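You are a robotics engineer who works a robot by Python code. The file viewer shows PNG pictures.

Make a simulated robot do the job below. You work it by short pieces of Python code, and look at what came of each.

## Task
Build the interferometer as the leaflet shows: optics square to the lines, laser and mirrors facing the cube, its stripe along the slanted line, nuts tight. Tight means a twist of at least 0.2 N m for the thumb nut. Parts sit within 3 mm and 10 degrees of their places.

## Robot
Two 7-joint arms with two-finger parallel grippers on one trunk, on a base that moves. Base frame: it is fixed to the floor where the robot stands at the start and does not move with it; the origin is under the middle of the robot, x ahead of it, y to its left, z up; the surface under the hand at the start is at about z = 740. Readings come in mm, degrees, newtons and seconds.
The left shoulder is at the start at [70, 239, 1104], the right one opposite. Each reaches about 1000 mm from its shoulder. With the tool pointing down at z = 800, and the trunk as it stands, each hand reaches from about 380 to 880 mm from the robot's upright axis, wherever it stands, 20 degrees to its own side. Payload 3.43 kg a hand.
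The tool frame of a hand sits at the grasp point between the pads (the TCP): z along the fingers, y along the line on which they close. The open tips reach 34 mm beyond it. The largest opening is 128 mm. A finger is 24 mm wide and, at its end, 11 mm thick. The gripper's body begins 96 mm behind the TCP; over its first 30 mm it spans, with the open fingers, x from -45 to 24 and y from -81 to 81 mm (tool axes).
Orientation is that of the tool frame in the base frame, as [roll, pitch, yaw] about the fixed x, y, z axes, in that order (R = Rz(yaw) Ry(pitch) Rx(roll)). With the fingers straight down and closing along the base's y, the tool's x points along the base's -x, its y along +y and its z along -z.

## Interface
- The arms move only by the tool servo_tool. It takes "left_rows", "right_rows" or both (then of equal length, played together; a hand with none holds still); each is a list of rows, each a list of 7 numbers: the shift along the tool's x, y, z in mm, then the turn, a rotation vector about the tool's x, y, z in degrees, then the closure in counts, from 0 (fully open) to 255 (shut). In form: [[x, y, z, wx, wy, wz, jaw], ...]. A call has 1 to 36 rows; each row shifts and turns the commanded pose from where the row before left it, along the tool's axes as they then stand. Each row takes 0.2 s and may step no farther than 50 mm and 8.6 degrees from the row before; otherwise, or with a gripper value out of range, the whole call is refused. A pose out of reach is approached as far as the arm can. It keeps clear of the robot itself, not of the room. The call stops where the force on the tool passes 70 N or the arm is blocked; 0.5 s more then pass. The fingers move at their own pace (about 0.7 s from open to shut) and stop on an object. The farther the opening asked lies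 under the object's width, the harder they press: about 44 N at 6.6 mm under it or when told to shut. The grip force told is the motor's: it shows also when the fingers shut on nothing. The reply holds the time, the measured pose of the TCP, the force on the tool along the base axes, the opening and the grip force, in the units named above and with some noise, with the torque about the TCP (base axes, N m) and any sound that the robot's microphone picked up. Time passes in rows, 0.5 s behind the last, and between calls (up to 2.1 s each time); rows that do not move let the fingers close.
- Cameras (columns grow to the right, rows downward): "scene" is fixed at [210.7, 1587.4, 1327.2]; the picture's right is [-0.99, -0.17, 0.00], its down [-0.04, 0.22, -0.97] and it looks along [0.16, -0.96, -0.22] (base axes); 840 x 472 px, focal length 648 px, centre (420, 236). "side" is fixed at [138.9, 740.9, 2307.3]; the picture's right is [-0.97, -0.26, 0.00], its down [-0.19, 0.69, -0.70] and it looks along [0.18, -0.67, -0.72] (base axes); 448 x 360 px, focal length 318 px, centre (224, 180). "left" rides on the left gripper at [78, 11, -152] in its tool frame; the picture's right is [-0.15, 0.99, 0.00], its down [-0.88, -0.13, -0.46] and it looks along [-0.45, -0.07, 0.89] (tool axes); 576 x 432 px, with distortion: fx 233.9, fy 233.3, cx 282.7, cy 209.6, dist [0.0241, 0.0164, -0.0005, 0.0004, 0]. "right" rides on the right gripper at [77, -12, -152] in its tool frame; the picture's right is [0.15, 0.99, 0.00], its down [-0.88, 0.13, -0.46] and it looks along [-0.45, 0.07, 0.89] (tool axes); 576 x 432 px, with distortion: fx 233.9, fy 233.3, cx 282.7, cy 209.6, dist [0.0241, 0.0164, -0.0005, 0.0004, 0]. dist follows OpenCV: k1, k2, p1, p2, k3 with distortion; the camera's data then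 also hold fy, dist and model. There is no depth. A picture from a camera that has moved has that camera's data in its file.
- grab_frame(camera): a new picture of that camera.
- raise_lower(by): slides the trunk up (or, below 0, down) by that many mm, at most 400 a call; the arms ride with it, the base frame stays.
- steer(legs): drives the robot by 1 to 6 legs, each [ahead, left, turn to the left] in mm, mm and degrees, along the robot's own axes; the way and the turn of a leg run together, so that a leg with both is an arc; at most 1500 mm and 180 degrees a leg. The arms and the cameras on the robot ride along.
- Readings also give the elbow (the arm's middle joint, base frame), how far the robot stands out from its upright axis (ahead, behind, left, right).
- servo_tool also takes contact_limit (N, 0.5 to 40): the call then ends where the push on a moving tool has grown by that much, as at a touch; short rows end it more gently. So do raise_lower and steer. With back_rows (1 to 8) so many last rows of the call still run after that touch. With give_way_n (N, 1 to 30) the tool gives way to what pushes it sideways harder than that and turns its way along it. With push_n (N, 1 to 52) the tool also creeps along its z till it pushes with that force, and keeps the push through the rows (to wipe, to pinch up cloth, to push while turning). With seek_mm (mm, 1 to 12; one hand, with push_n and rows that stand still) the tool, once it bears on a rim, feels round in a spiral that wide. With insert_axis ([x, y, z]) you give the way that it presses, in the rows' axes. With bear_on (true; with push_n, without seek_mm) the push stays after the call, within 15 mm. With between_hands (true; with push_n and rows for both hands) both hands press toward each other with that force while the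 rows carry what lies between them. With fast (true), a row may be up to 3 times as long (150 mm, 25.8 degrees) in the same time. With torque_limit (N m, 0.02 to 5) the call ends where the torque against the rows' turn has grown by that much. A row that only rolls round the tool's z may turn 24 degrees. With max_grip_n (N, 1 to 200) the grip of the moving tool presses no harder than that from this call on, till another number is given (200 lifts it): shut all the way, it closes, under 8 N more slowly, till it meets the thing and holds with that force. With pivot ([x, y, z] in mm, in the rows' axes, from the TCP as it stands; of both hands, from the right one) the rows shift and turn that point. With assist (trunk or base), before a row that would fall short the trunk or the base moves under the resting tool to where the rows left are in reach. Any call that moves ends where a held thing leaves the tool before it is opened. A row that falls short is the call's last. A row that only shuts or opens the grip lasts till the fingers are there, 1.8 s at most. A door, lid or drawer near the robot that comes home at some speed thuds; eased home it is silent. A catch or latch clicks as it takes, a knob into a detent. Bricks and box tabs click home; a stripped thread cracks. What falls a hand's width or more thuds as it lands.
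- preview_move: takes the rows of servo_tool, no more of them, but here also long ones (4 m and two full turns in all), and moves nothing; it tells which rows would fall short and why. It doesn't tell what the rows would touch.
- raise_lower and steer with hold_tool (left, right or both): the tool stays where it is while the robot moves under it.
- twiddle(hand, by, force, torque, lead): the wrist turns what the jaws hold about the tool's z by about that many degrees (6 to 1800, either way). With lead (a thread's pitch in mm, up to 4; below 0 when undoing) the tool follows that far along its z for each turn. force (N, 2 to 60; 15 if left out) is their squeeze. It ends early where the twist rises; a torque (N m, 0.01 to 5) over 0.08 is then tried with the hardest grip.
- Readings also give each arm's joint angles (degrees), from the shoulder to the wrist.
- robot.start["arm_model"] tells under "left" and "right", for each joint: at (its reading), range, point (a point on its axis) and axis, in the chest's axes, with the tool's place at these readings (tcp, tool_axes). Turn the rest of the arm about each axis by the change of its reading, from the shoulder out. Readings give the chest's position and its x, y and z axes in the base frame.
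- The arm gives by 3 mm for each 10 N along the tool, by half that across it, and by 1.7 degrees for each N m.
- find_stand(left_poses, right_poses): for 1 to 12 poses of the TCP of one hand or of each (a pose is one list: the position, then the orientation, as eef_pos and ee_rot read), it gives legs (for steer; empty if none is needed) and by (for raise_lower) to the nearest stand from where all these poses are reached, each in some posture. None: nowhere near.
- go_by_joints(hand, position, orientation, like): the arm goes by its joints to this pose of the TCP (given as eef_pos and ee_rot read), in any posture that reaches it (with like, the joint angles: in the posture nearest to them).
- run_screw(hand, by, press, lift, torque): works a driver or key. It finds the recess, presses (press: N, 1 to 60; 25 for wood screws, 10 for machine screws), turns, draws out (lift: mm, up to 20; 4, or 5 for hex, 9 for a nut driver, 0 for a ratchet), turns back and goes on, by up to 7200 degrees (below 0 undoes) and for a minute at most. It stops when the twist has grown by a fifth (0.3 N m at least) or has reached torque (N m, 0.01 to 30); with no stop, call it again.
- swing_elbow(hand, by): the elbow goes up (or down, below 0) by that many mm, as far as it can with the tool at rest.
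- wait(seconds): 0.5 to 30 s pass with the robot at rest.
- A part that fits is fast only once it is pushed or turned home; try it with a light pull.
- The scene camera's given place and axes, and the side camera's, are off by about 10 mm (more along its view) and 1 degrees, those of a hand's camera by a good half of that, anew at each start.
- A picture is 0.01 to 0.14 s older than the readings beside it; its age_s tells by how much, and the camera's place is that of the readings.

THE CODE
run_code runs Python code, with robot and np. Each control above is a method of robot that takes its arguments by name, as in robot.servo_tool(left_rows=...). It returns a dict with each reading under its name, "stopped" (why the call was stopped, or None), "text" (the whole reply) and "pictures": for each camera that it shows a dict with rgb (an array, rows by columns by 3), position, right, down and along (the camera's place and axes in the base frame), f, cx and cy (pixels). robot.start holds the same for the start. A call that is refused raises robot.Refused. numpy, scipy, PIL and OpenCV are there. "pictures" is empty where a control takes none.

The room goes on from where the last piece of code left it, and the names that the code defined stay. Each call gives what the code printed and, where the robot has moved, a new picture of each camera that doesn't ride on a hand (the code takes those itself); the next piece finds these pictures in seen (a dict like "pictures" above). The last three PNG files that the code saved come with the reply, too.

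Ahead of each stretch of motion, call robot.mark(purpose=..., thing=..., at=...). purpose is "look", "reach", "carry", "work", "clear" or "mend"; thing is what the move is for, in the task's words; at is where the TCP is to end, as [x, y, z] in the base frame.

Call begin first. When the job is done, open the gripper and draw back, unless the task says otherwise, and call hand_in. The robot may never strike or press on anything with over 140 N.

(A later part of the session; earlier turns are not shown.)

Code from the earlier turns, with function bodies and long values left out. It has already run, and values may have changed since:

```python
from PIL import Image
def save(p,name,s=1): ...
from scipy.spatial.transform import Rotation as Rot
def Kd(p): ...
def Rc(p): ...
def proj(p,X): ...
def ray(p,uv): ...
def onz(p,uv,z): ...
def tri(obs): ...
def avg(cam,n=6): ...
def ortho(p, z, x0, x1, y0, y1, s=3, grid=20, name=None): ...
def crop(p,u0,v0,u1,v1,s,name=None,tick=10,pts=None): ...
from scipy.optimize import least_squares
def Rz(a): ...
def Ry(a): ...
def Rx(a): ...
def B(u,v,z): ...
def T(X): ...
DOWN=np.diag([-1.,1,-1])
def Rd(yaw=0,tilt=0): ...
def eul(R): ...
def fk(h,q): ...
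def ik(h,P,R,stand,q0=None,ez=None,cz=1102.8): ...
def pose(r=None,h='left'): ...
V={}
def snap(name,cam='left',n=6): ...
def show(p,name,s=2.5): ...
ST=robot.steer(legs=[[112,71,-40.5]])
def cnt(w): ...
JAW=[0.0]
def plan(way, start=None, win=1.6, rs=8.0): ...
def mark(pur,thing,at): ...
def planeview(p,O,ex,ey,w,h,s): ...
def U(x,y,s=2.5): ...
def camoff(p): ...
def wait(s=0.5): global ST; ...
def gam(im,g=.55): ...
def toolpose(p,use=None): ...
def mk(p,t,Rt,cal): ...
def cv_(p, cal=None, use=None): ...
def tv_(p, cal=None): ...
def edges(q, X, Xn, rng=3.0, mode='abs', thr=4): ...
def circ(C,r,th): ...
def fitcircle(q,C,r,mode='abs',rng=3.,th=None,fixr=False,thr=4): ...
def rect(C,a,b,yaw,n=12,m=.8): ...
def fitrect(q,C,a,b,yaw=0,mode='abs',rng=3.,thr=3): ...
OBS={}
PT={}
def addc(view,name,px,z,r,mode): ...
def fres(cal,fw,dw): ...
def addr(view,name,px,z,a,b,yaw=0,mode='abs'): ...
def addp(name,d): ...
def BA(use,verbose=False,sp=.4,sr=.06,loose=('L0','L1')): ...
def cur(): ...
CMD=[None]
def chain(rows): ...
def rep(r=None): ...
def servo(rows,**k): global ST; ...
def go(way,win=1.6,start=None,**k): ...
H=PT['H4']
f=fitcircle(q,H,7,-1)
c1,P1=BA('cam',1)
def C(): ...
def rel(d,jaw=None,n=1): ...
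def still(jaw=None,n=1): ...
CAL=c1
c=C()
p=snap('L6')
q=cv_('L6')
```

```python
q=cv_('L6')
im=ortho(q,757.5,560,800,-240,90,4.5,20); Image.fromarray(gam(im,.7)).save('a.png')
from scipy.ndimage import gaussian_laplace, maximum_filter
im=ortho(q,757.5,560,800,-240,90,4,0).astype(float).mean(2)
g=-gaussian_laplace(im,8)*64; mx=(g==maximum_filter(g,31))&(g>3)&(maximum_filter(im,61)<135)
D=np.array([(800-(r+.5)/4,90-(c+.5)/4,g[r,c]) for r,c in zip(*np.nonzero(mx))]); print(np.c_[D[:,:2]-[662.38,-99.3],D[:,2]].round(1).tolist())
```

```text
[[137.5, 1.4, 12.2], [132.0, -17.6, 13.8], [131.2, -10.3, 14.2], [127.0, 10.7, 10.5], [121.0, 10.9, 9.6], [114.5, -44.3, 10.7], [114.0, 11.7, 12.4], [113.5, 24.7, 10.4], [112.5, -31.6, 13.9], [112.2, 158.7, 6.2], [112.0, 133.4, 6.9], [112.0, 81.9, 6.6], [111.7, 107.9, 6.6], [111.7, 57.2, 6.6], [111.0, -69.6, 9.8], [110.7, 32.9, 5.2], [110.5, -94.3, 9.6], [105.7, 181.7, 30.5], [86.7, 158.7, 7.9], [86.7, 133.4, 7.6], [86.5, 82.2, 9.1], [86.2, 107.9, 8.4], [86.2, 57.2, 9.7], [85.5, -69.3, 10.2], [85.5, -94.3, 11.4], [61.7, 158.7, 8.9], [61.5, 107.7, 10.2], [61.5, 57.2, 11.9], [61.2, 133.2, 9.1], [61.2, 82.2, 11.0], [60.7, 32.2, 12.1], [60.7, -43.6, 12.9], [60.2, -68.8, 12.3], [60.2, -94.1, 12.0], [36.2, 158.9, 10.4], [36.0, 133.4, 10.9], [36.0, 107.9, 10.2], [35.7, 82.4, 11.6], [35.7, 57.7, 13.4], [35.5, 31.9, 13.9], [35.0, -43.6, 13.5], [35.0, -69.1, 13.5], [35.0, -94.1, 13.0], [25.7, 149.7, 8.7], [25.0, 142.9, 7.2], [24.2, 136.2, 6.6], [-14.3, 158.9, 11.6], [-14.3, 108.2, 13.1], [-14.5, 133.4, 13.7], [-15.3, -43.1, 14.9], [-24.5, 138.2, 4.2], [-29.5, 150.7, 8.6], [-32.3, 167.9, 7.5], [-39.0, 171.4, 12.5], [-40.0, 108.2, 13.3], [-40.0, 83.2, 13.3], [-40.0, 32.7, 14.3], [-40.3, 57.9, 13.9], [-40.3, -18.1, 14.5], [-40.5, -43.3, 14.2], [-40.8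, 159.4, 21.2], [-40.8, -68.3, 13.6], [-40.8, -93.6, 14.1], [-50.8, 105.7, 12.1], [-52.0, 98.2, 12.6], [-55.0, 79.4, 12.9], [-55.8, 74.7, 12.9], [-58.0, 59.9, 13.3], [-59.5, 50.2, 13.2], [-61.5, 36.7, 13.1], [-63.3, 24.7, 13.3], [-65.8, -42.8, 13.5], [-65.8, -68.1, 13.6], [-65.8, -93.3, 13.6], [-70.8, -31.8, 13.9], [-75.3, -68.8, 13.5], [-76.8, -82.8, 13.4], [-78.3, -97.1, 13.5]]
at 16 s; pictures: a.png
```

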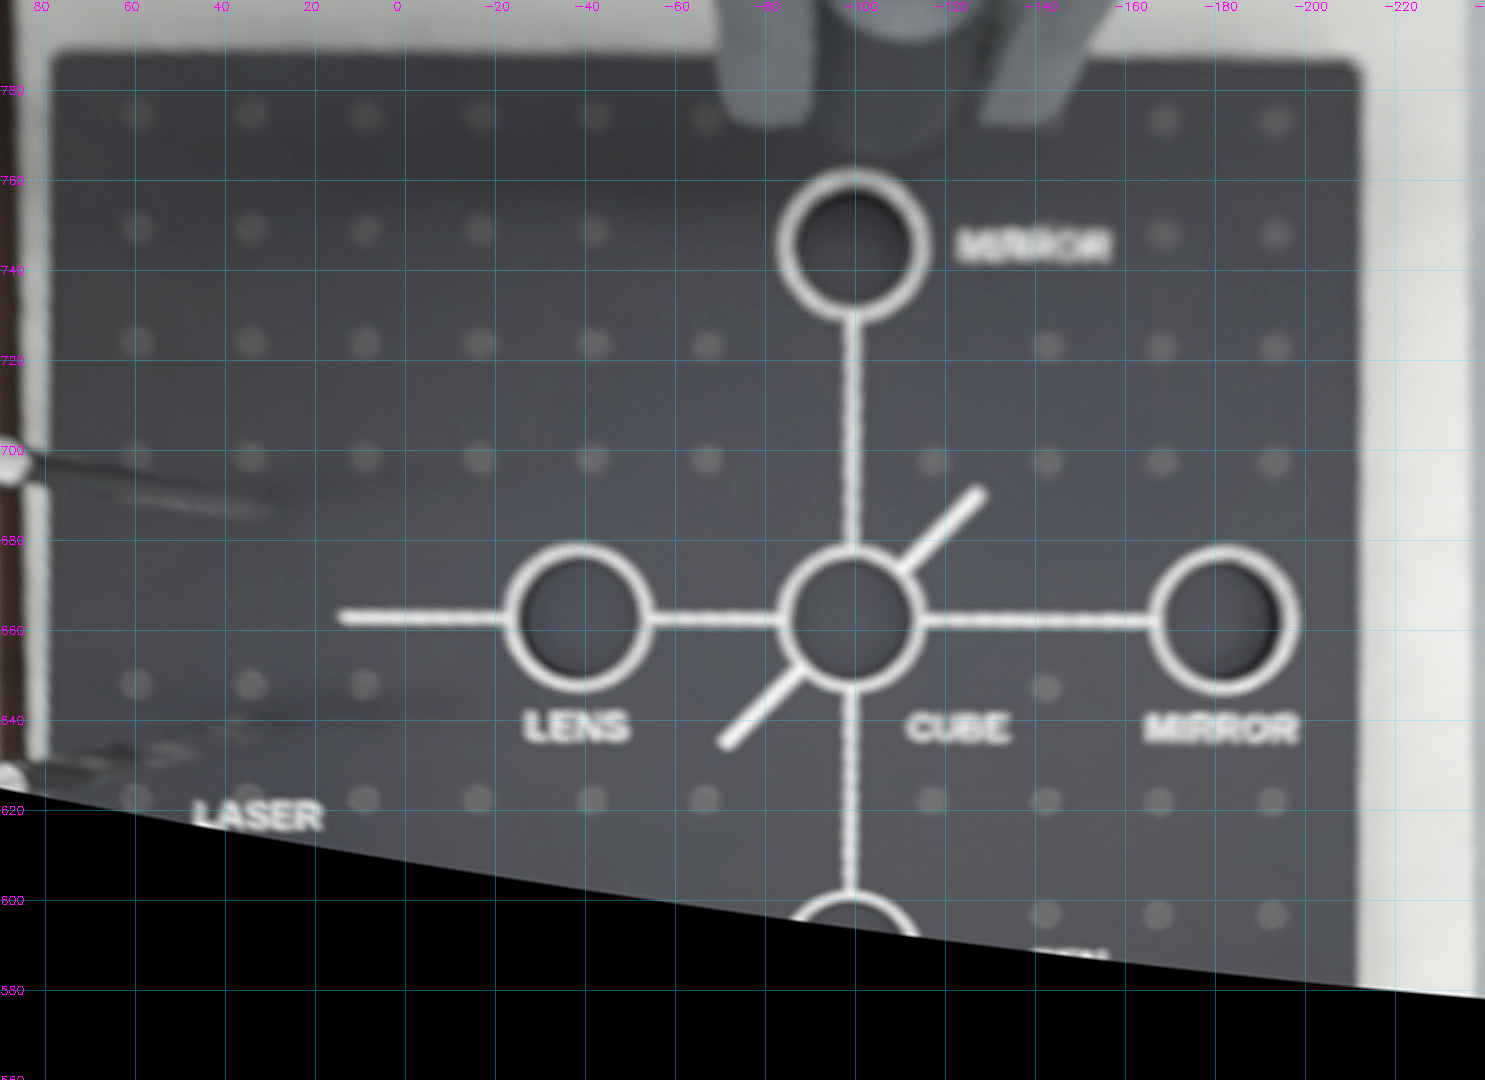

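```python
BO=np.array([662.4,-99.3,760.8]);BY=-0.3
def BP(a,b,h=0): return BO+Rz(BY)@np.array([a,b,h],float)
RINGS=dict(cube=(0,0),lens=(0,60),m1=(82,0),m2=(0,-82),screen=(-75,0))
DOFF=[-90.,-93.]
DOTS=[(i,j) for i in range(9) for j in range(11)]
def shifted(q,d):
    # rigid change of the tool pose: d[:3] shift of the TCP, d[3:] turn (deg)
    return mk(q,q['t']+d[:3],Rot.from_rotvec(d[3:6],degrees=True).as_matrix()@q['Rt'],CAL)
def boardobs(q,first=False):
    ob=[]
    for n,ab in RINGS.items():
        f=fitcircle(q,BP(*ab),14.9,'ridge',6 if first else 2,thr=6,fixr=True)
        if f and f[2]<.2 and f[3]>=34: ob.append((n,ab,proj(q,f[0])[0],.08))
    if not first:
        for i,j in DOTS:
            ab=(DOFF[0]+25*i,DOFF[1]+25*j); X=BP(*ab); uv=proj(q,X)[0]
            if not(10<uv[0]<566 and 10<uv[1]<330): continue
            pa=q['rgb'][int(uv[1])-6:int(uv[1])+8,int(uv[0])-6:int(uv[0])+8].mean(2)
            if pa.max()-pa.min()>55: continue
            f=fitcircle(q,X,3.1,1,2,th=np.linspace(0,2*np.pi,20,endpoint=False),thr=2)
            if f and f[2]<.25 and f[3]>=19 and abs(f[1]-3.1)<.55 and np.linalg.norm(f[0]-X)<2.5: ob.append(('d',ab,proj(q,f[0])[0],.2))
    return ob
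def locb(view,verbose=True,d0=None,sr=.25):
    q0=cv_(view); d=np.zeros(6) if d0 is None else np.r_[d0,0,0,0]; 
    for it in range(3):
        ob=boardobs(shifted(q0,d),it==0 and d0 is None)
        if not ob: continue
        X=np.array([BP(*o[1]) for o in ob]);uv=np.array([o[2] for o in ob]);sg=np.array([[o[3]] for o in ob])
        s=least_squares(lambda d:np.r_[((proj(shifted(q0,d),X)-uv)/sg).ravel(),d[:3]/3,d[3:]/sr],d,loss='soft_l1',f_scale=1.5);d=s.x
    q=shifted(q0,d); q['d']=d; q['ob']=ob
    if verbose: print('locb',view,'n',len(ob),[o[0] for o in ob if o[0]!='d'],'rms',(proj(q,X)-uv).std().round(2),'d',d,'tcp',q['t'],'rot',eul(q['Rt']@DOWN))
    return q
for v in ('L0','L1','L6'):
    q=locb(v,sr=2)
    e=np.array([Rz(BY).T@(onz(q,o[2],BO[2])[0]-BP(*o[1])) for o in q['ob']]); 
    print([(o[0],ee[:2].round(2)) for o,ee in zip(q['ob'],e) if o[0]!='d'],e[[o[0]=='d' for o in q['ob']]].mean(0))
for v in('L5','L6'):
    t=tv_(v); print(fitcircle(t,[-1.5,0,9.5],7,1),fitcircle(t,[-1.5,0,54],12,'abs',3,th=np.linspace(-1,1,20),fixr=True,thr=1.5))
t=tv_('L5');th=np.linspace(0,6.28,40)
Image.fromarray(np.hstack([gam(crop(V[v],250,165,305,235,12,pts=np.r_[proj(t,circ([-1.5,0,9.5],12,th)),proj(t,circ([-1.5,0,54],12,th))])) for v in('L5','L6')])).save('a.png')
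```

```text
locb L0 n 4 ['cube', 'lens', 'm1', 'screen'] rms 0.08 d [-0.73 -1.39 -3.71 -0.72 -0.06  0.12] tcp [ 406.7   327.27 1007.94] rot [-0.64  0.3  20.63]
code18:37: RuntimeWarning: Mean of empty slice.
  print([(o[0],ee[:2].round(2)) for o,ee in zip(q['ob'],e) if o[0]!='d'],e[[o[0]=='d' for o in q['ob']]].mean(0))
numpy/_core/_methods.py:136: RuntimeWarning: invalid value encountered in divide
  ret = um.true_divide(
[('cube', array([0.41, 0.05])), ('lens', array([ 0.09, -0.02])), ('m1', array([-0.18, -0.02])), ('screen', array([-0.16, -0.01]))] [nan nan nan]
locb L1 n 18 ['cube', 'lens', 'm1', 'screen'] rms 0.14 d [-2.05 -0.57  0.04 -0.23 -0.02  0.13] tcp [ 631.93   63.24 1012.55] rot [ -0.14   0.04 -19.43]
[('cube', array([0.11, 0.22])), ('lens', array([0.1 , 0.11])), ('m1', array([-0.14,  0.07])), ('screen', array([-0.58,  0.22]))] [ 0.13 -0.14  0.  ]
locb L6 n 51 ['cube', 'lens', 'm1', 'm2'] rms 0.09 d [ 0.66  0.6   0.17 -0.32  0.29 -0.03] tcp [745.97 -99.18 895.57] rot [-0.2   0.13  0.21]
[('cube', array([-0.02,  0.01])), ('lens', array([-0.04,  0.03])), ('m1', array([-0.06, -0.02])), ('m2', array([0.02, 0.03]))] [ 0.01 -0.02  0.  ]
(array([-1.7 , -0.28,  9.5 ]), np.float64(6.89), np.float64(0.2), 48) (array([-2.37, -0.2 , 54.  ]), np.float64(12.0), np.float64(0.2), 18)
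(array([-1.71, -0.13,  9.5 ]), np.float64(6.83), np.float64(0.23), 48) (array([-2.16, -0.31, 54.  ]), np.float64(12.0), np.float64(0.13), 14)
at 16 s; pictures: a.png
```

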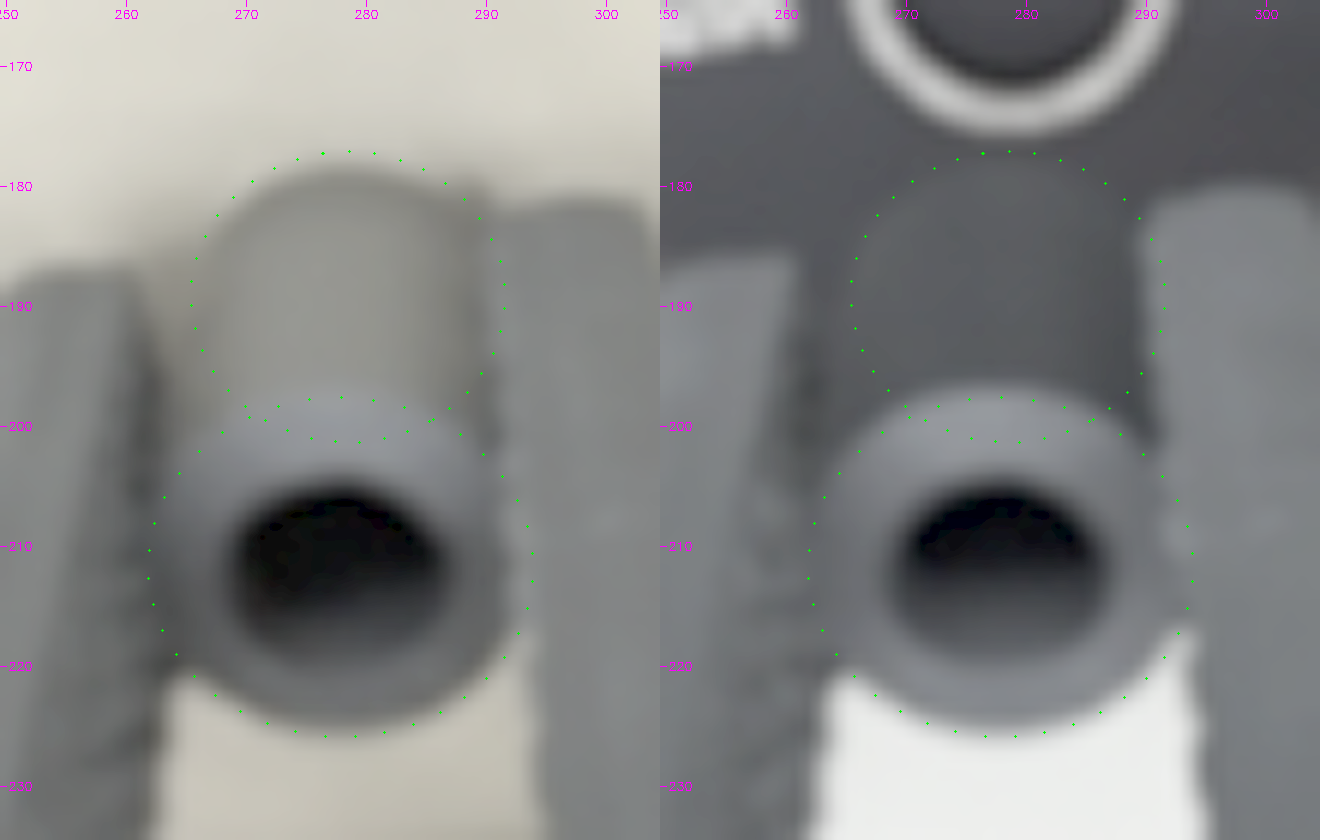

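```python
def vstart(q): return (B(*q['t']),cur()[1])
q=locb('L6')
off=np.array([-1.5,-.2,52]); tgt=BP(*RINGS['m1'],8)-DOWN@off
go([(tgt,Rd(0),22)],win=2.5,start=vstart(q))
snap('L7');q=locb('L7');print('bottom-hole',q['t']+q['Rt']@off-BP(*RINGS['m1']),V['L7']['age_s'])
Image.fromarray(gam(crop(q,220,140,340,240,10))).save('a.png')
```

```text
locb L6 n 51 ['cube', 'lens', 'm1', 'm2'] rms 0.09 d [ 0.6   0.57  0.19 -0.31  0.27 -0.03] tcp [745.91 -99.2  895.59] rot [-0.19  0.11  0.21]
aim [742.9  -99.53 820.8 ]
t 17.7 C [ 744.54 -100.74  819.67] tcp-C [-1.  -1.   0.6] rot [ 0.29 -0.02 -0.32] F [ 0.4 -0.2 -0.2] M [-0.01  0.03 -0.03] w 23.3 g 43.6 q [ 84  18 -87  85 -96  91 -95] stop None
    chain [ 746.93 -101.68  822.74] [-0.12  0.22 -0.4 ]
locb L7 n 44 ['cube', 'lens', 'm2'] rms 0.08 d [-0.42  0.43  1.48 -0.3   0.2   0.03] tcp [ 744.12 -100.32  821.14] rot [-0.02  0.19 -0.28]
bottom-hole [ 1.05 -0.81  8.34] 0.051
at 18 s; pictures: scene, side, a.png
```

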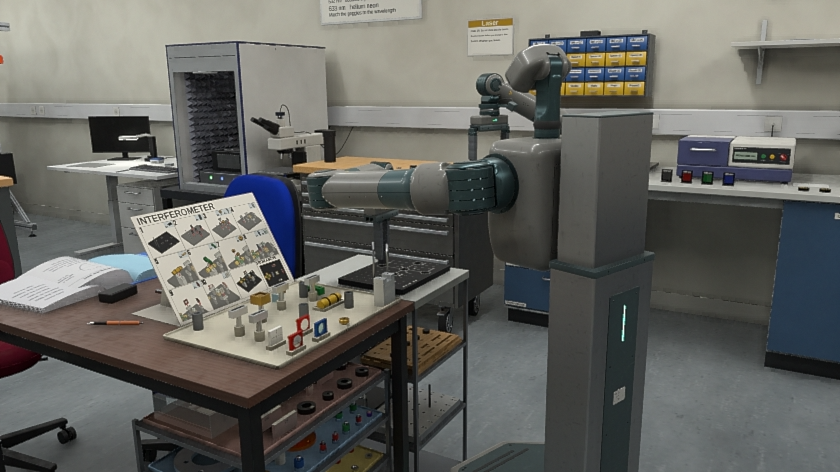

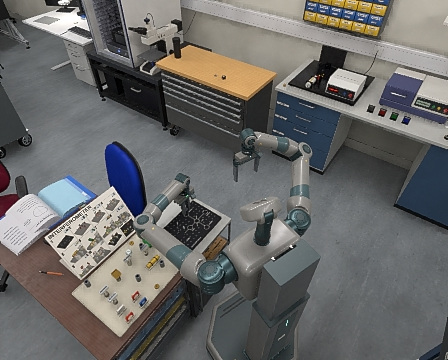

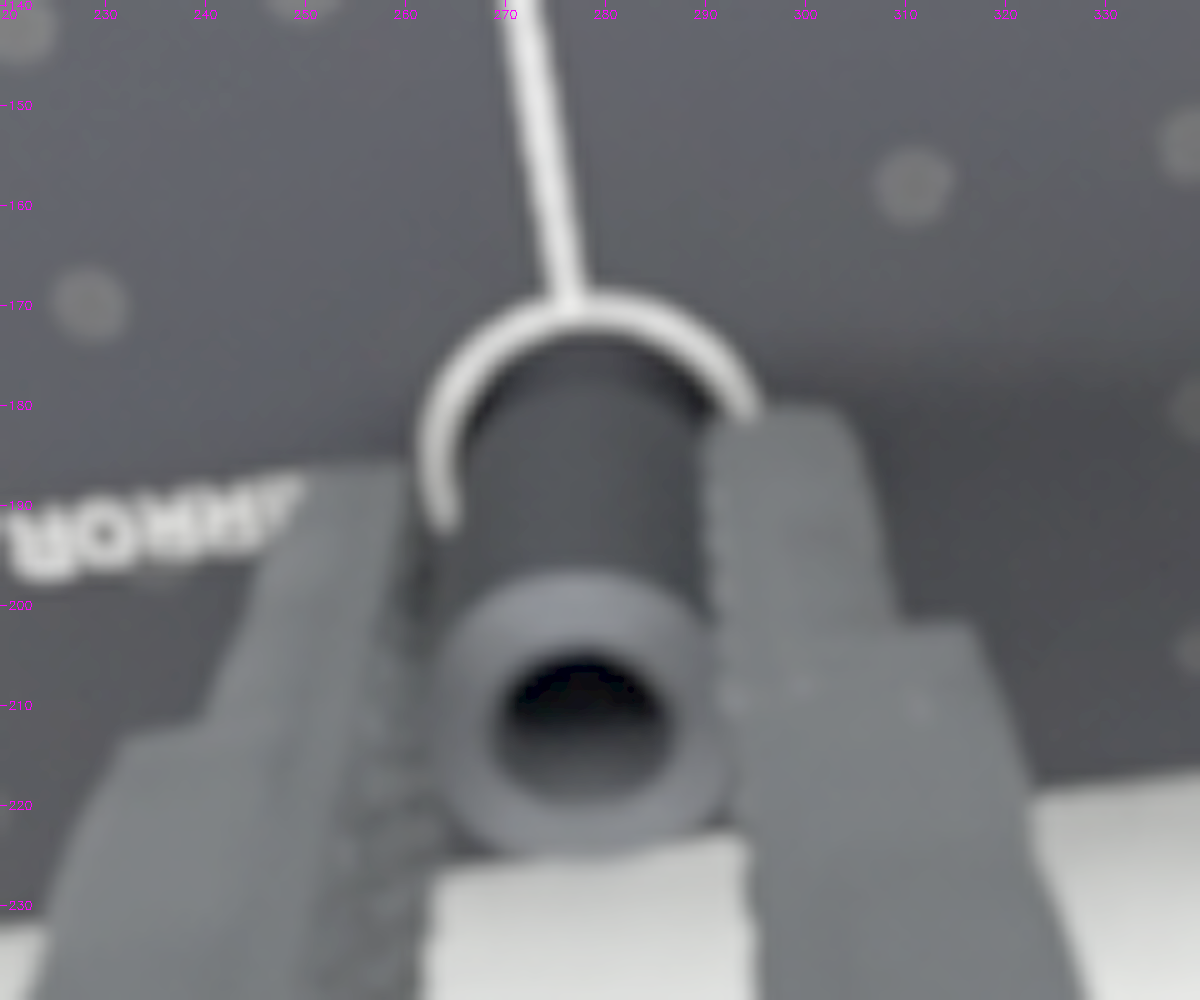

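```python
rot=CAL[3:]+[.3,.22,0]
s=least_squares(lambda x:np.r_[fres(np.r_[x[:3],rot],x[3],x[4])/.3,x[:3]/5,(x[3]-12)/1,x[4]/.5],np.r_[CAL[:3],12,0]);print(s.x,s.cost)
CAL=np.r_[s.x[:3],rot]
f=fitcircle(tv_('L7'),[-1.5,0,9.5],7,1);print(f)
off=np.array([f[0][0]+.1,f[0][1],52]);q=locb('L7');e=q['t']+q['Rt']@off-BP(*RINGS['m1']);print(e)
servo(rel((-e[0],-e[1],-2))+rel((0,0,-23),n=12),contact_limit=8)
snap('L8');q=locb('L8');print('bottom-hole',q['t']+q['Rt']@off-BP(*RINGS['m1']),fitcircle(tv_('L8'),[-1.5,0,9.5],7,1))
Image.fromarray(gam(crop(q,220,140,340,240,10))).save('a.png')
```

```text
[ 0.27  4.66  7.26 11.5   0.53] 6.491166161016635
(array([-1.79,  0.07,  9.5 ]), np.float64(6.81), np.float64(0.21), 48)
locb L7 n 44 ['cube', 'lens', 'm2'] rms 0.08 d [-0.89  0.25  2.27 -0.01 -0.01  0.03] tcp [ 743.65 -100.5   821.94] rot [ 0.28 -0.02 -0.28]
[ 0.97 -0.45  9.14]
t 19.8 C [744.27 -99.5  811.88] tcp-C [-0.7 -0.6 -0.5] rot [ 0.29 -0.1  -0.2 ] F [-0.7  0.8  0.5] M [0.01 0.03 0.01] w 23.3 g 43.8 q [ 84  18 -87  85 -96  90 -95] stop stopped in row 8 (left hand): the force on the tool changed by as much as was asked; the commanded pose now lies on the row's line, as far along as the tool got
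    chain [ 745.86 -101.4   797.74] [-0.12  0.22 -0.4 ]
   > stopped in row 8 (left hand): the force on the tool changed by as much as was asked; the commanded pose now lies on the row's line, as far along as the tool got
locb L8 n 43 ['cube', 'lens', 'm2'] rms 0.08 d [-0.78 -0.34  2.3   0.08  0.13 -0.08] tcp [743.49 -99.84 814.18] rot [ 0.36  0.03 -0.28]
bottom-hole [0.75 0.28 1.38] (array([-1.78,  0.07,  9.5 ]), np.float64(6.81), np.float64(0.18), 48)
at 20 s; pictures: scene, side, a.png
```

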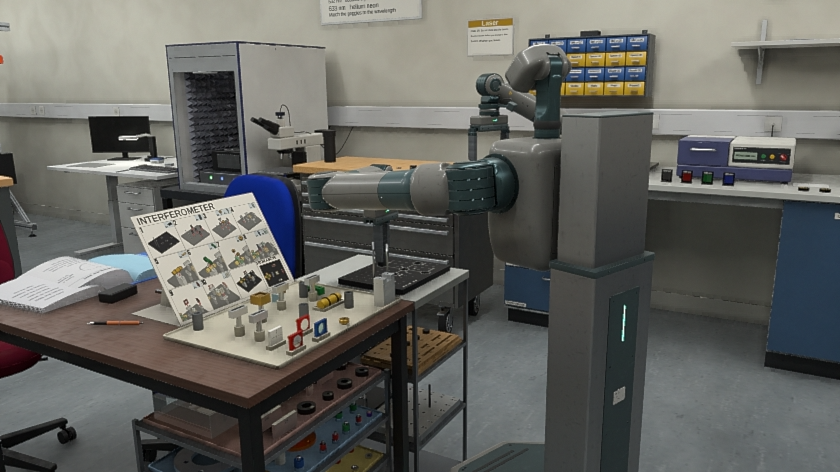

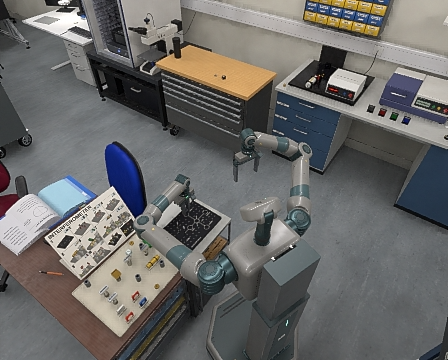

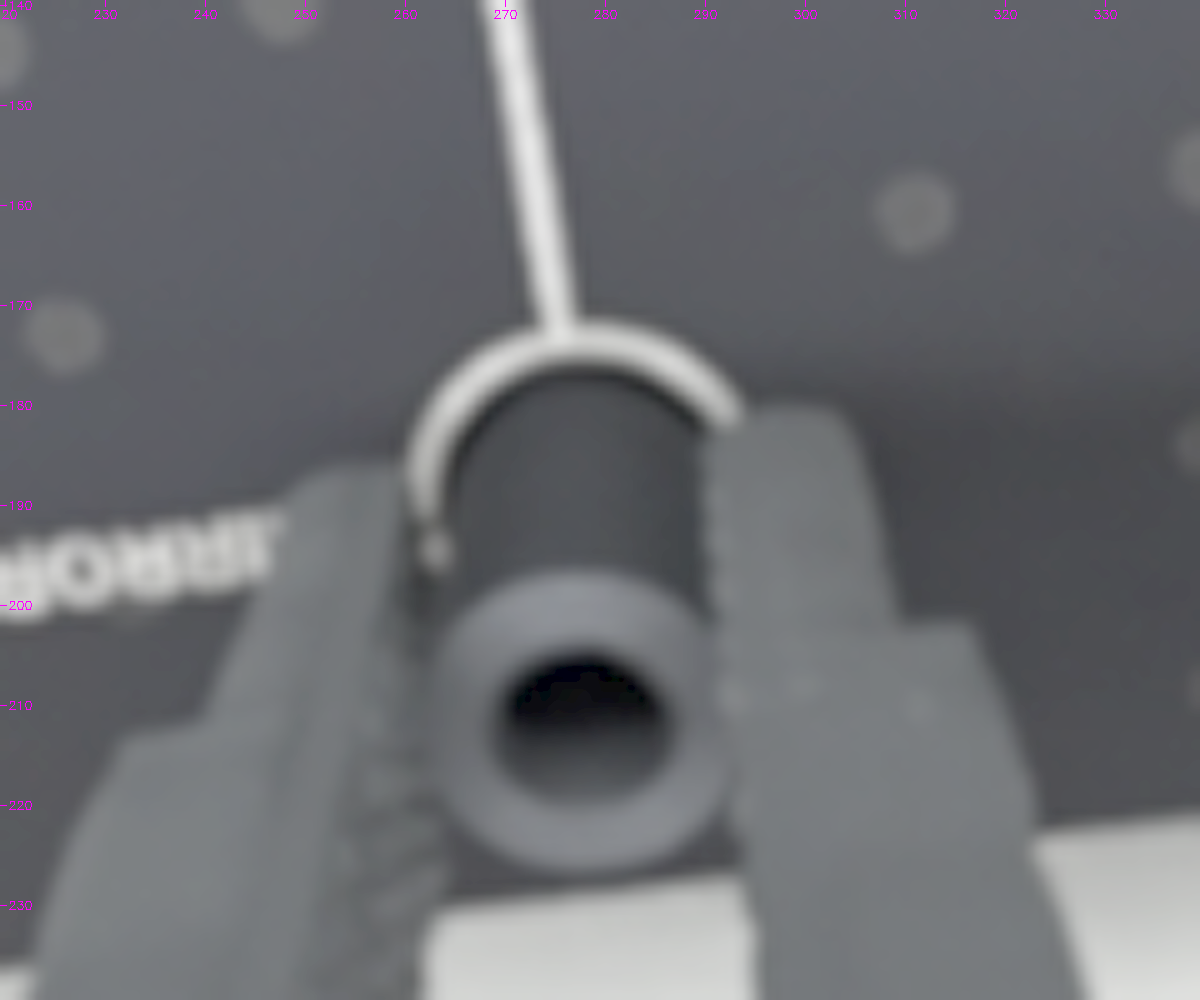

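```python
CMD[0]=None
for v in('L5','L6'): print(fitcircle(tv_(v),[-1.5,0,53.4],12,'abs',3,th=np.linspace(-1,1,20),fixr=True,thr=1.5))
off=np.array([-2.0,0.05,53.4]); e=q['t']+q['Rt']@off-BP(*RINGS['m1']);print(e)
servo(rel((-e[0],-e[1],0.5)))
snap('L9');q=locb('L9');print('bottom-hole',q['t']+q['Rt']@off-BP(*RINGS['m1']))
Image.fromarray(gam(crop(q,240,155,320,235,10))).save('a.png')
```

```text
(array([-2.17, -0.15, 53.4 ]), np.float64(12.0), np.float64(0.21), 18)
(array([-1.96, -0.28, 53.4 ]), np.float64(12.0), np.float64(0.12), 14)
[ 1.06  0.27 -0.02]
t 20.3 C [ 742.96 -101.15  811.99] tcp-C [-1.7 -1.   1.4] rot [ 0.18 -0.02 -0.37] F [0.5 0.6 0.3] M [-0.04 -0.01  0.01] w 23.3 g 44.0 q [ 84  18 -87  85 -96  90 -94] stop None
    chain [743.2  -99.77 812.38] [ 0.29 -0.1  -0.2 ]
locb L9 n 44 ['cube', 'lens', 'm2'] rms 0.08 d [-0.82  0.02  2.23  0.07 -0.04  0.08] tcp [ 742.14 -101.13  814.23] rot [ 0.25 -0.06 -0.3 ]
bottom-hole [-0.2  -1.13  0.03]
at 20 s; pictures: scene, side, a.png
```

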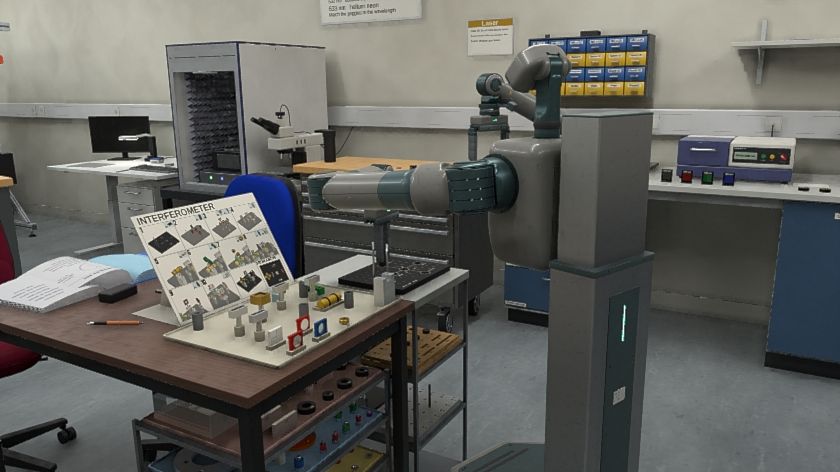

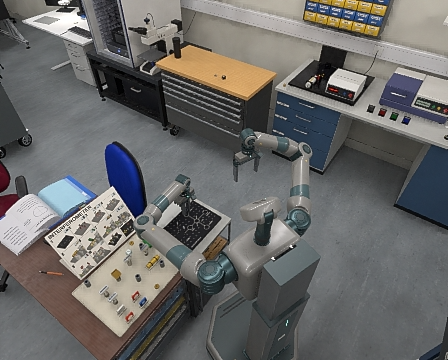

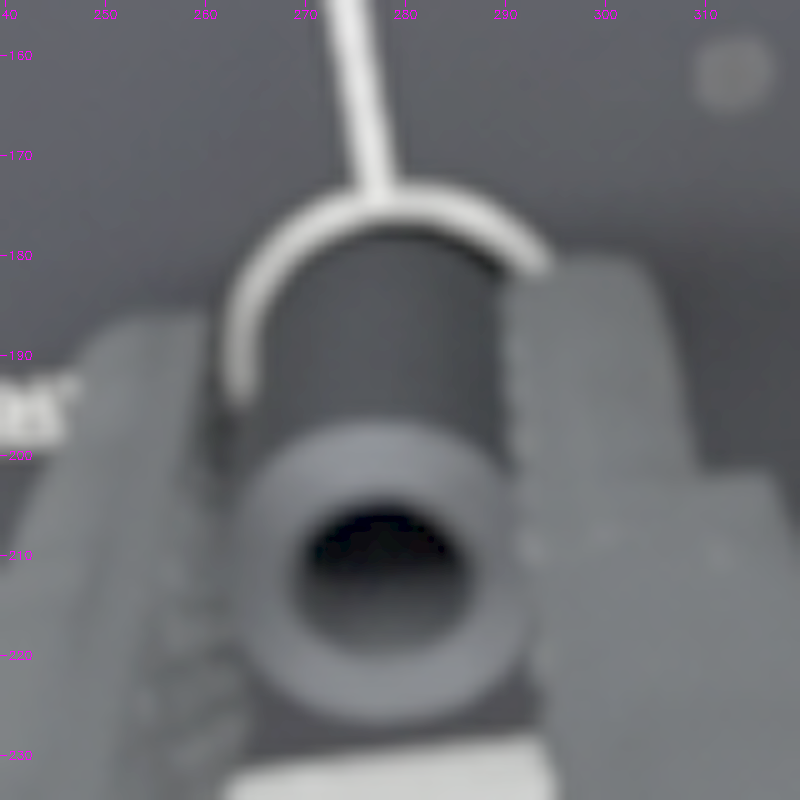

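```python
mark('work','post holder',(742.4,-99.7,802))
servo(still(n=2),push_n=15,seek_mm=3); CMD[0]=None
snap('L10');q=locb('L10');print('bottom-hole',q['t']+q['Rt']@off-BP(*RINGS['m1']),fitcircle(tv_('L10'),[-1.5,0,9.5],7,1))
Image.fromarray(gam(crop(q,240,155,320,235,10))).save('a.png')
```

```text
t 29.7 C [741.56 -98.19 804.66] tcp-C [-1.6 -1.3 -1.4] rot [-0.27 -1.23  0.91] F [0.5 1.  1.4] M [ 0.   -0.04 -0.02] w 23.3 g 43.7 q [ 83  19 -88  86 -98  89 -92] stop stopped in row 2 (left hand): it sank and bears again, or is held from two sides; the commanded pose is now the measured one
    chain [743.2  -99.77 812.38] [ 0.29 -0.1  -0.2 ]
   > left_mean force: [0.58, 2.41, 6.57]
   > the left tool went since the first touch: [-0.9, 1.4, 0.1]
   > stopped in row 2 (left hand): it sank and bears again, or is held from two sides; the commanded pose is now the measured one
locb L10 n 43 ['cube', 'lens', 'm2'] rms 0.07 d [-1.01 -1.    1.65 -0.03  0.05  0.01] tcp [740.55 -99.2  806.31] rot [-0.3  -1.17  0.91]
bottom-hole [-0.76  0.35 -7.84] (array([-1.84,  0.05,  9.5 ]), np.float64(6.79), np.float64(0.19), 48)
at 30 s; pictures: scene, side, a.png
```

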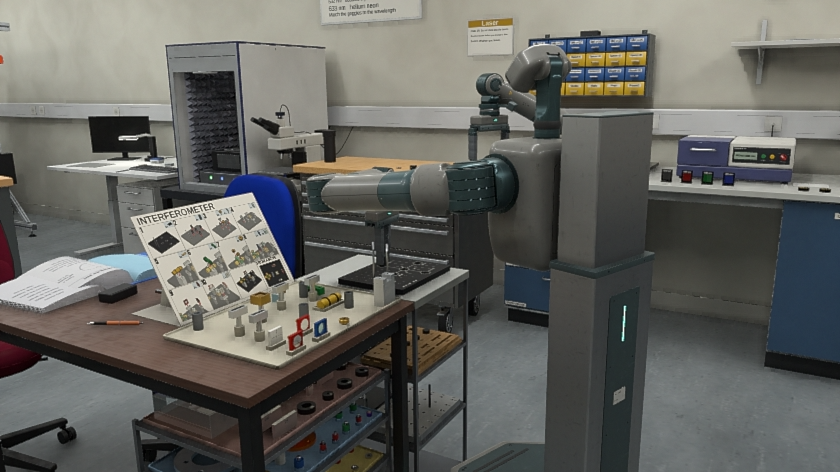

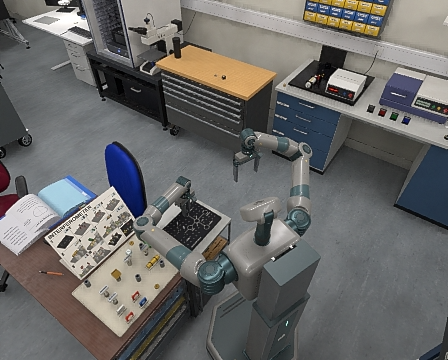

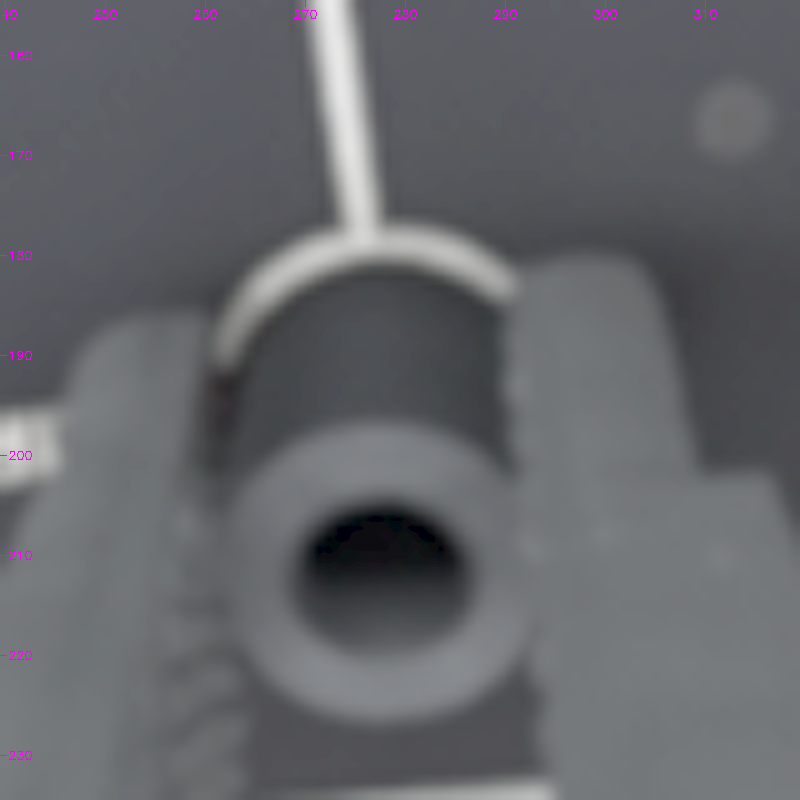

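```python
q1=locb('L1');q6=locb('L6')
print('stud far',tri([(q1,U(696,522)),(q6,U(1173,232))]))
def held(view):
    t=tv_(view); f=fitcircle(t,[0,0,10],7,1,5); return f
H=np.array([862,537.5,787])
mark('clear','post holder',(741,-99,870)); c=C()
servo(still(cnt(48)))
mark('reach','post holder',(H[0],H[1],797))
go([((c[0],c[1],880),Rd(0),35),((H[0],H[1],880),Rd(0),48),((H[0],H[1],797),Rd(0),25)],win=2.2)
snap('L11');q=cv_('L11');f=fitcircle(q,H,7,-1,5);print(f,f[0]-q['t']);show(q,'a.png',2)
```

```text
locb L1 n 18 ['cube', 'lens', 'm1', 'screen'] rms 0.14 d [-1.94 -0.49  0.99 -0.03 -0.19  0.12] tcp [ 632.04   63.32 1013.5 ] rot [  0.11  -0.06 -19.45]
locb L6 n 51 ['cube', 'lens', 'm1', 'm2'] rms 0.09 d [ 0.17  0.41  0.98 -0.02  0.06 -0.03] tcp [745.49 -99.36 896.38] rot [ 0.1  -0.1   0.21]
stud far (array([687.82,  31.16, 873.12]), [array([-0.2, -0.3]), array([0.3, 0.7])])
t 30.3 C [741.21 -97.78 804.57] tcp-C [-1.5 -1.4 -1.3] rot [-0.2  -1.17  0.9 ] F [ 0.1 -0.2  0.1] M [-0.03 -0.01 -0.01] w 48.3 g 0.1 q [ 83  19 -88  86 -98  89 -92] stop None
    chain [741.56 -98.19 804.66] [-0.27 -1.23  0.91]
   > left_mean force: [0.49, -0.19, 0.04]
aim [862.  537.5 797. ]
t 36.0 C [863.33 534.3  791.9 ] tcp-C [-1.2 -1.3 -0.4] rot [-0.25 -0.04  0.16] F [-0.  -0.2  0.4] M [0.   0.02 0.01] w 48.3 g 0.2 q [  78   74  -84   72  -91   83 -162] stop None
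    chain [862.27 537.09 796.45] [-0.07 -0.06  0.01]
(array([862.78, 537.46, 787.  ]), np.float64(6.94), np.float64(0.1), 48) [-0.55  3.16 -4.9 ]
at 36 s; pictures: scene, side, a.png
```

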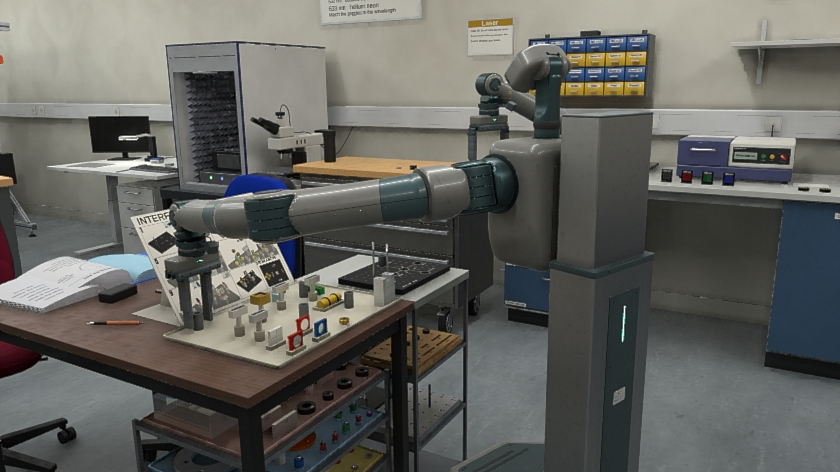

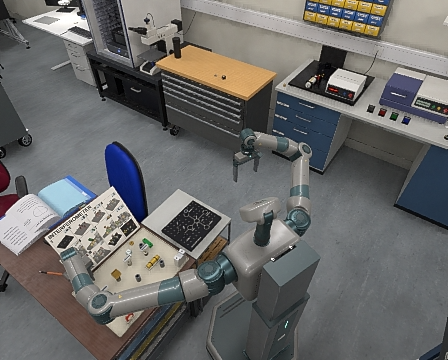

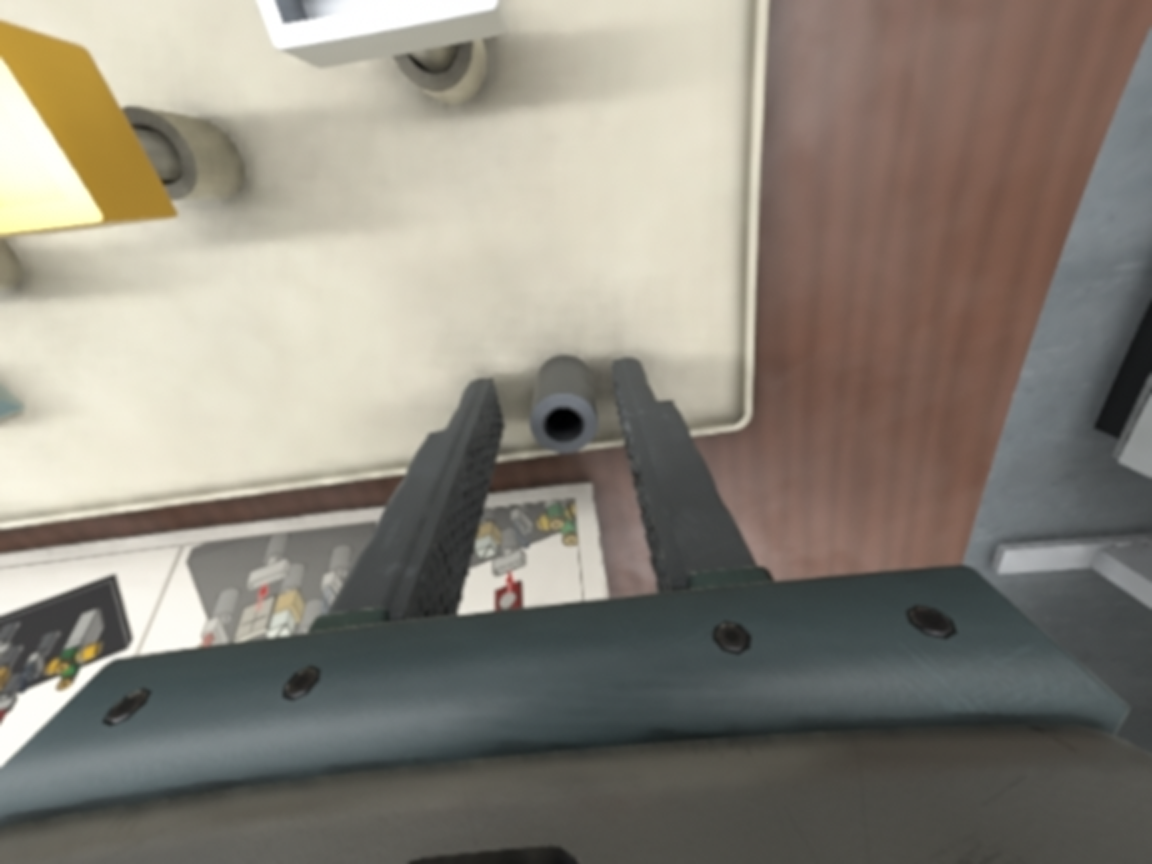

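```python
NV=[12]
def sn():
    n='L%d'%NV[0]; NV[0]+=1; snap(n); return n
def grip(d,w,**k):
    return servo(rel(d,cnt(w))+still(cnt(w))+still(255),**k)
def holder_off(v):
    # top of the holder is at z=787 on the tray
    q=cv_(v); zt=q['t'][2]-787; t=tv_(v); f=fitcircle(t,[0,0,zt],7,1,4); b=fitcircle(t,[f[0][0],0,zt+44],12,'abs',3,th=np.linspace(-1,1,20),fixr=True,thr=1.5)
    print('in hand',f,b); return np.array([(f[0][0]+b[0][0])/2,0.,zt+44])
grip((-.5,3.0,4),38)
v=sn(); off=holder_off(v); assert 21<ST['left_grip_width']<26
tgt=BP(*RINGS['m2'],12)-DOWN@off; c=C()
mark('carry','post holder',tgt-[0,0,20])
go([((c[0],c[1],895),Rd(0),38),((765,20,895),Rd(0),48),((tgt[0],tgt[1],880),Rd(0),45),(tgt,Rd(0),22)],win=2.2)
v=sn();q=locb(v);e=q['t']+q['Rt']@off-BP(*RINGS['m2']);print(e);show(q,'a.png',2)
```

```text
t 37.1 C [861.44 539.53 796.79] tcp-C [-1.1 -1.5 -1. ] rot [-0.34  0.13  0.1 ] F [-0.3  0.2  0.1] M [-0.02 -0.01  0.02] w 23.6 g 44.1 q [  78   74  -84   72  -91   84 -163] stop None
    chain [861.77 540.08 800.46] [-0.07 -0.06  0.01]
   > left_mean force: [-0.3, -0.29, 0.18]
in hand (array([-0.04, -0.09,  9.79]), np.float64(6.93), np.float64(0.11), 48) (array([-0.52, -0.13, 53.79]), np.float64(12.0), np.float64(0.18), 20)
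aim [ 661.69 -181.3   826.59]
t 42.9 C [ 659.07 -181.88  826.92] tcp-C [-0.8 -1.3 -0.9] rot [-0.2   0.09  0.06] F [ 0.1 -0.2 -1.1] M [-0.02 -0.01 -0.03] w 23.6 g 44.3 q [ 84   8 -87  87 -96  92 -82] stop None
    chain [ 660.82 -180.57  826.24] [ 0.27 -0.19 -0.09]
locb L13 n 40 ['cube', 'lens', 'm1', 'screen'] rms 0.17 d [ 0.71 -0.13  1.5   0.03 -0.04  0.06] tcp [ 659.78 -182.    828.42] rot [-0.17  0.05  0.12]
[-1.95 -0.86 13.83]
at 43 s; pictures: scene, side, a.png
```

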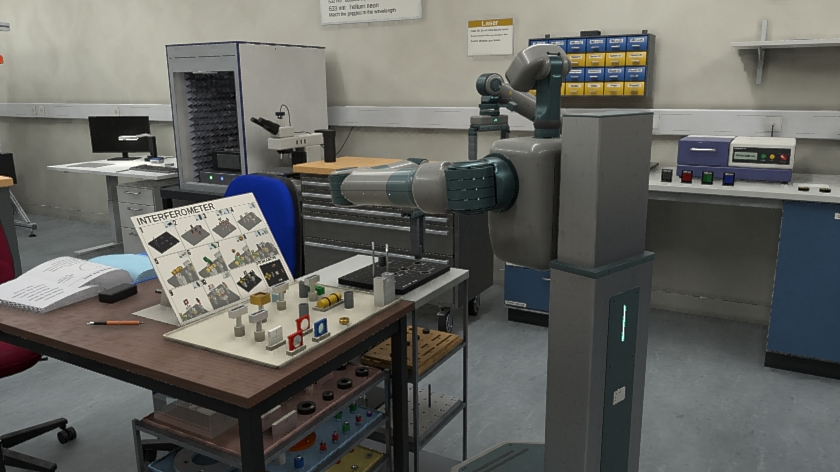

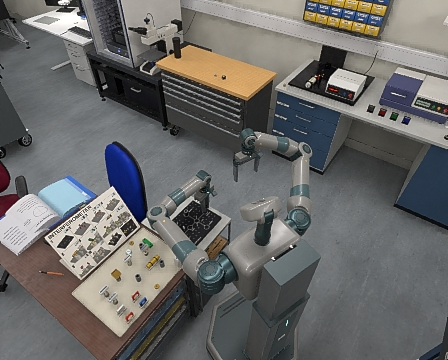

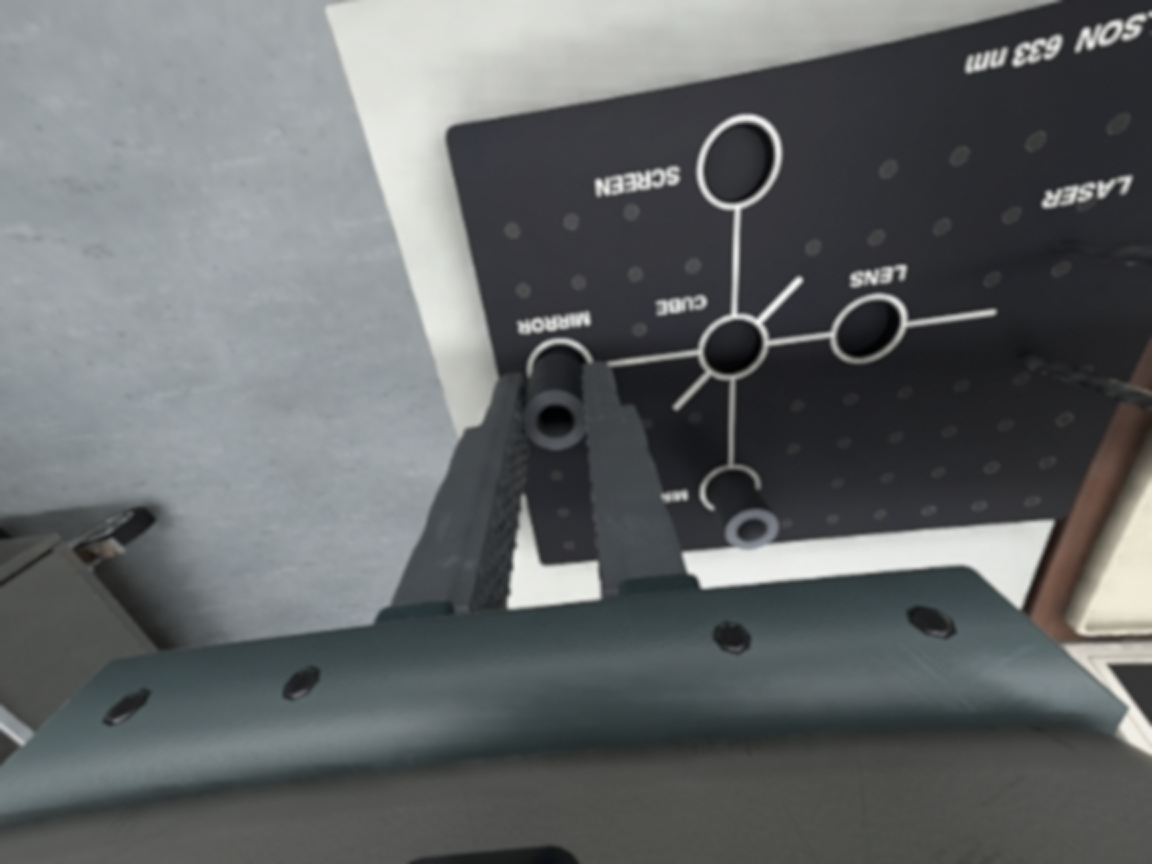

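```python
RINGS.pop('screen');q=locb(v);f=fitcircle(q,BP(-75,0),14.9,'ridge');print(Rz(BY).T@(f[0]-BO),f)
RINGS['screen']=(-76,0)
print('placed top',[(z,fitcircle(q,BP(82,0,z),7,-1)[0]-BP(82,0,z)) for z in (35,36,37)])
def err(off,tg,verbose=True):
    v=sn();q=locb(v,verbose);e=q['t']+q['Rt']@off-tg;print('err',e);return e,q
def down(e,dz,lim=8,step=2.,dead=.3):
    d=-e[:2] if np.linalg.norm(e[:2])>dead else np.zeros(2)
    r=servo(rel((d[0],d[1],-.5))+rel((0,0,-dz+.5),n=int(np.ceil(dz/step))),contact_limit=lim); CMD[0]=None; return r
def near(e,h=2.5):
    servo(rel((-e[0]*.8,-e[1]*.8,-(e[2]-h)*.55))+rel((-e[0]*.2,-e[1]*.2,-(e[2]-h)*.33))+rel((0,0,-(e[2]-h)*.12)))
tg=BP(*RINGS['m2']);q=locb(v);e=q['t']+q['Rt']@off-tg;print(e)
near(e);e,q=err(off,tg)
down(e,e[2]+8+4);e,q=err(off,tg)
Image.fromarray(gam(crop(q,240,155,320,235,8))).save('a.png')
```

```text
locb L13 n 39 ['cube', 'lens', 'm1'] rms 0.09 d [ 0.64 -0.11  1.6   0.01 -0.05  0.05] tcp [ 659.71 -181.98  828.52] rot [-0.19  0.04  0.11]
[-75.92  -0.02   0.  ] (array([586.48, -98.92, 760.8 ]), np.float64(14.96), np.float64(0.05), 48)
placed top [(35, array([-1.31, -0.36,  0.  ])), (36, array([-2.22, -0.73,  0.  ])), (37, array([-0.09, -1.07,  0.  ]))]
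locb L13 n 40 ['cube', 'lens', 'm1', 'screen'] rms 0.09 d [ 0.6  -0.1   1.66 -0.01 -0.06  0.04] tcp [ 659.67 -181.97  828.58] rot [-0.21  0.03  0.1 ]
[-2.05 -0.87 13.99]
t 43.9 C [ 663.13 -179.92  815.06] tcp-C [-0.4 -2.3  0.1] rot [-0.16  0.05  0.  ] F [-0.9 -0.2 -0.8] M [ 0.01 -0.01 -0.01] w 23.6 g 44.4 q [ 83   8 -87  86 -97  91 -83] stop None
    chain [ 662.93 -179.61  814.76] [ 0.27 -0.19 -0.09]
locb L14 n 41 ['cube', 'lens', 'screen'] rms 0.1 d [-0.45 -0.84  2.41 -0.02 -0.01  0.06] tcp [ 662.68 -180.76  817.46] rot [-0.18  0.04  0.06]
err [0.95 0.37 2.87]
t 46.6 C [ 660.01 -181.11  804.63] tcp-C [-0.4 -0.6 -0.7] rot [-0.1  -0.01  0.08] F [0.  0.4 0.4] M [ 0.01 -0.02 -0.02] w 23.6 g 44.3 q [ 82   8 -88  86 -98  90 -83] stop stopped in row 9 (left hand): the force on the tool changed by as much as was asked; the commanded pose now lies on the row's line, as far along as the tool got
    chain [ 662.03 -179.87  799.88] [ 0.27 -0.19 -0.09]
   > stopped in row 9 (left hand): the force on the tool changed by as much as was asked; the commanded pose now lies on the row's line, as far along as the tool got
locb L15 n 41 ['cube', 'lens', 'screen'] rms 0.1 d [ 0.91  0.14  1.37  0.05 -0.05 -0.02] tcp [ 660.92 -180.97  806.  ] rot [-0.05 -0.06  0.06]
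err [-0.71  0.28 -8.59]
at 47 s; pictures: scene, side, a.png
```

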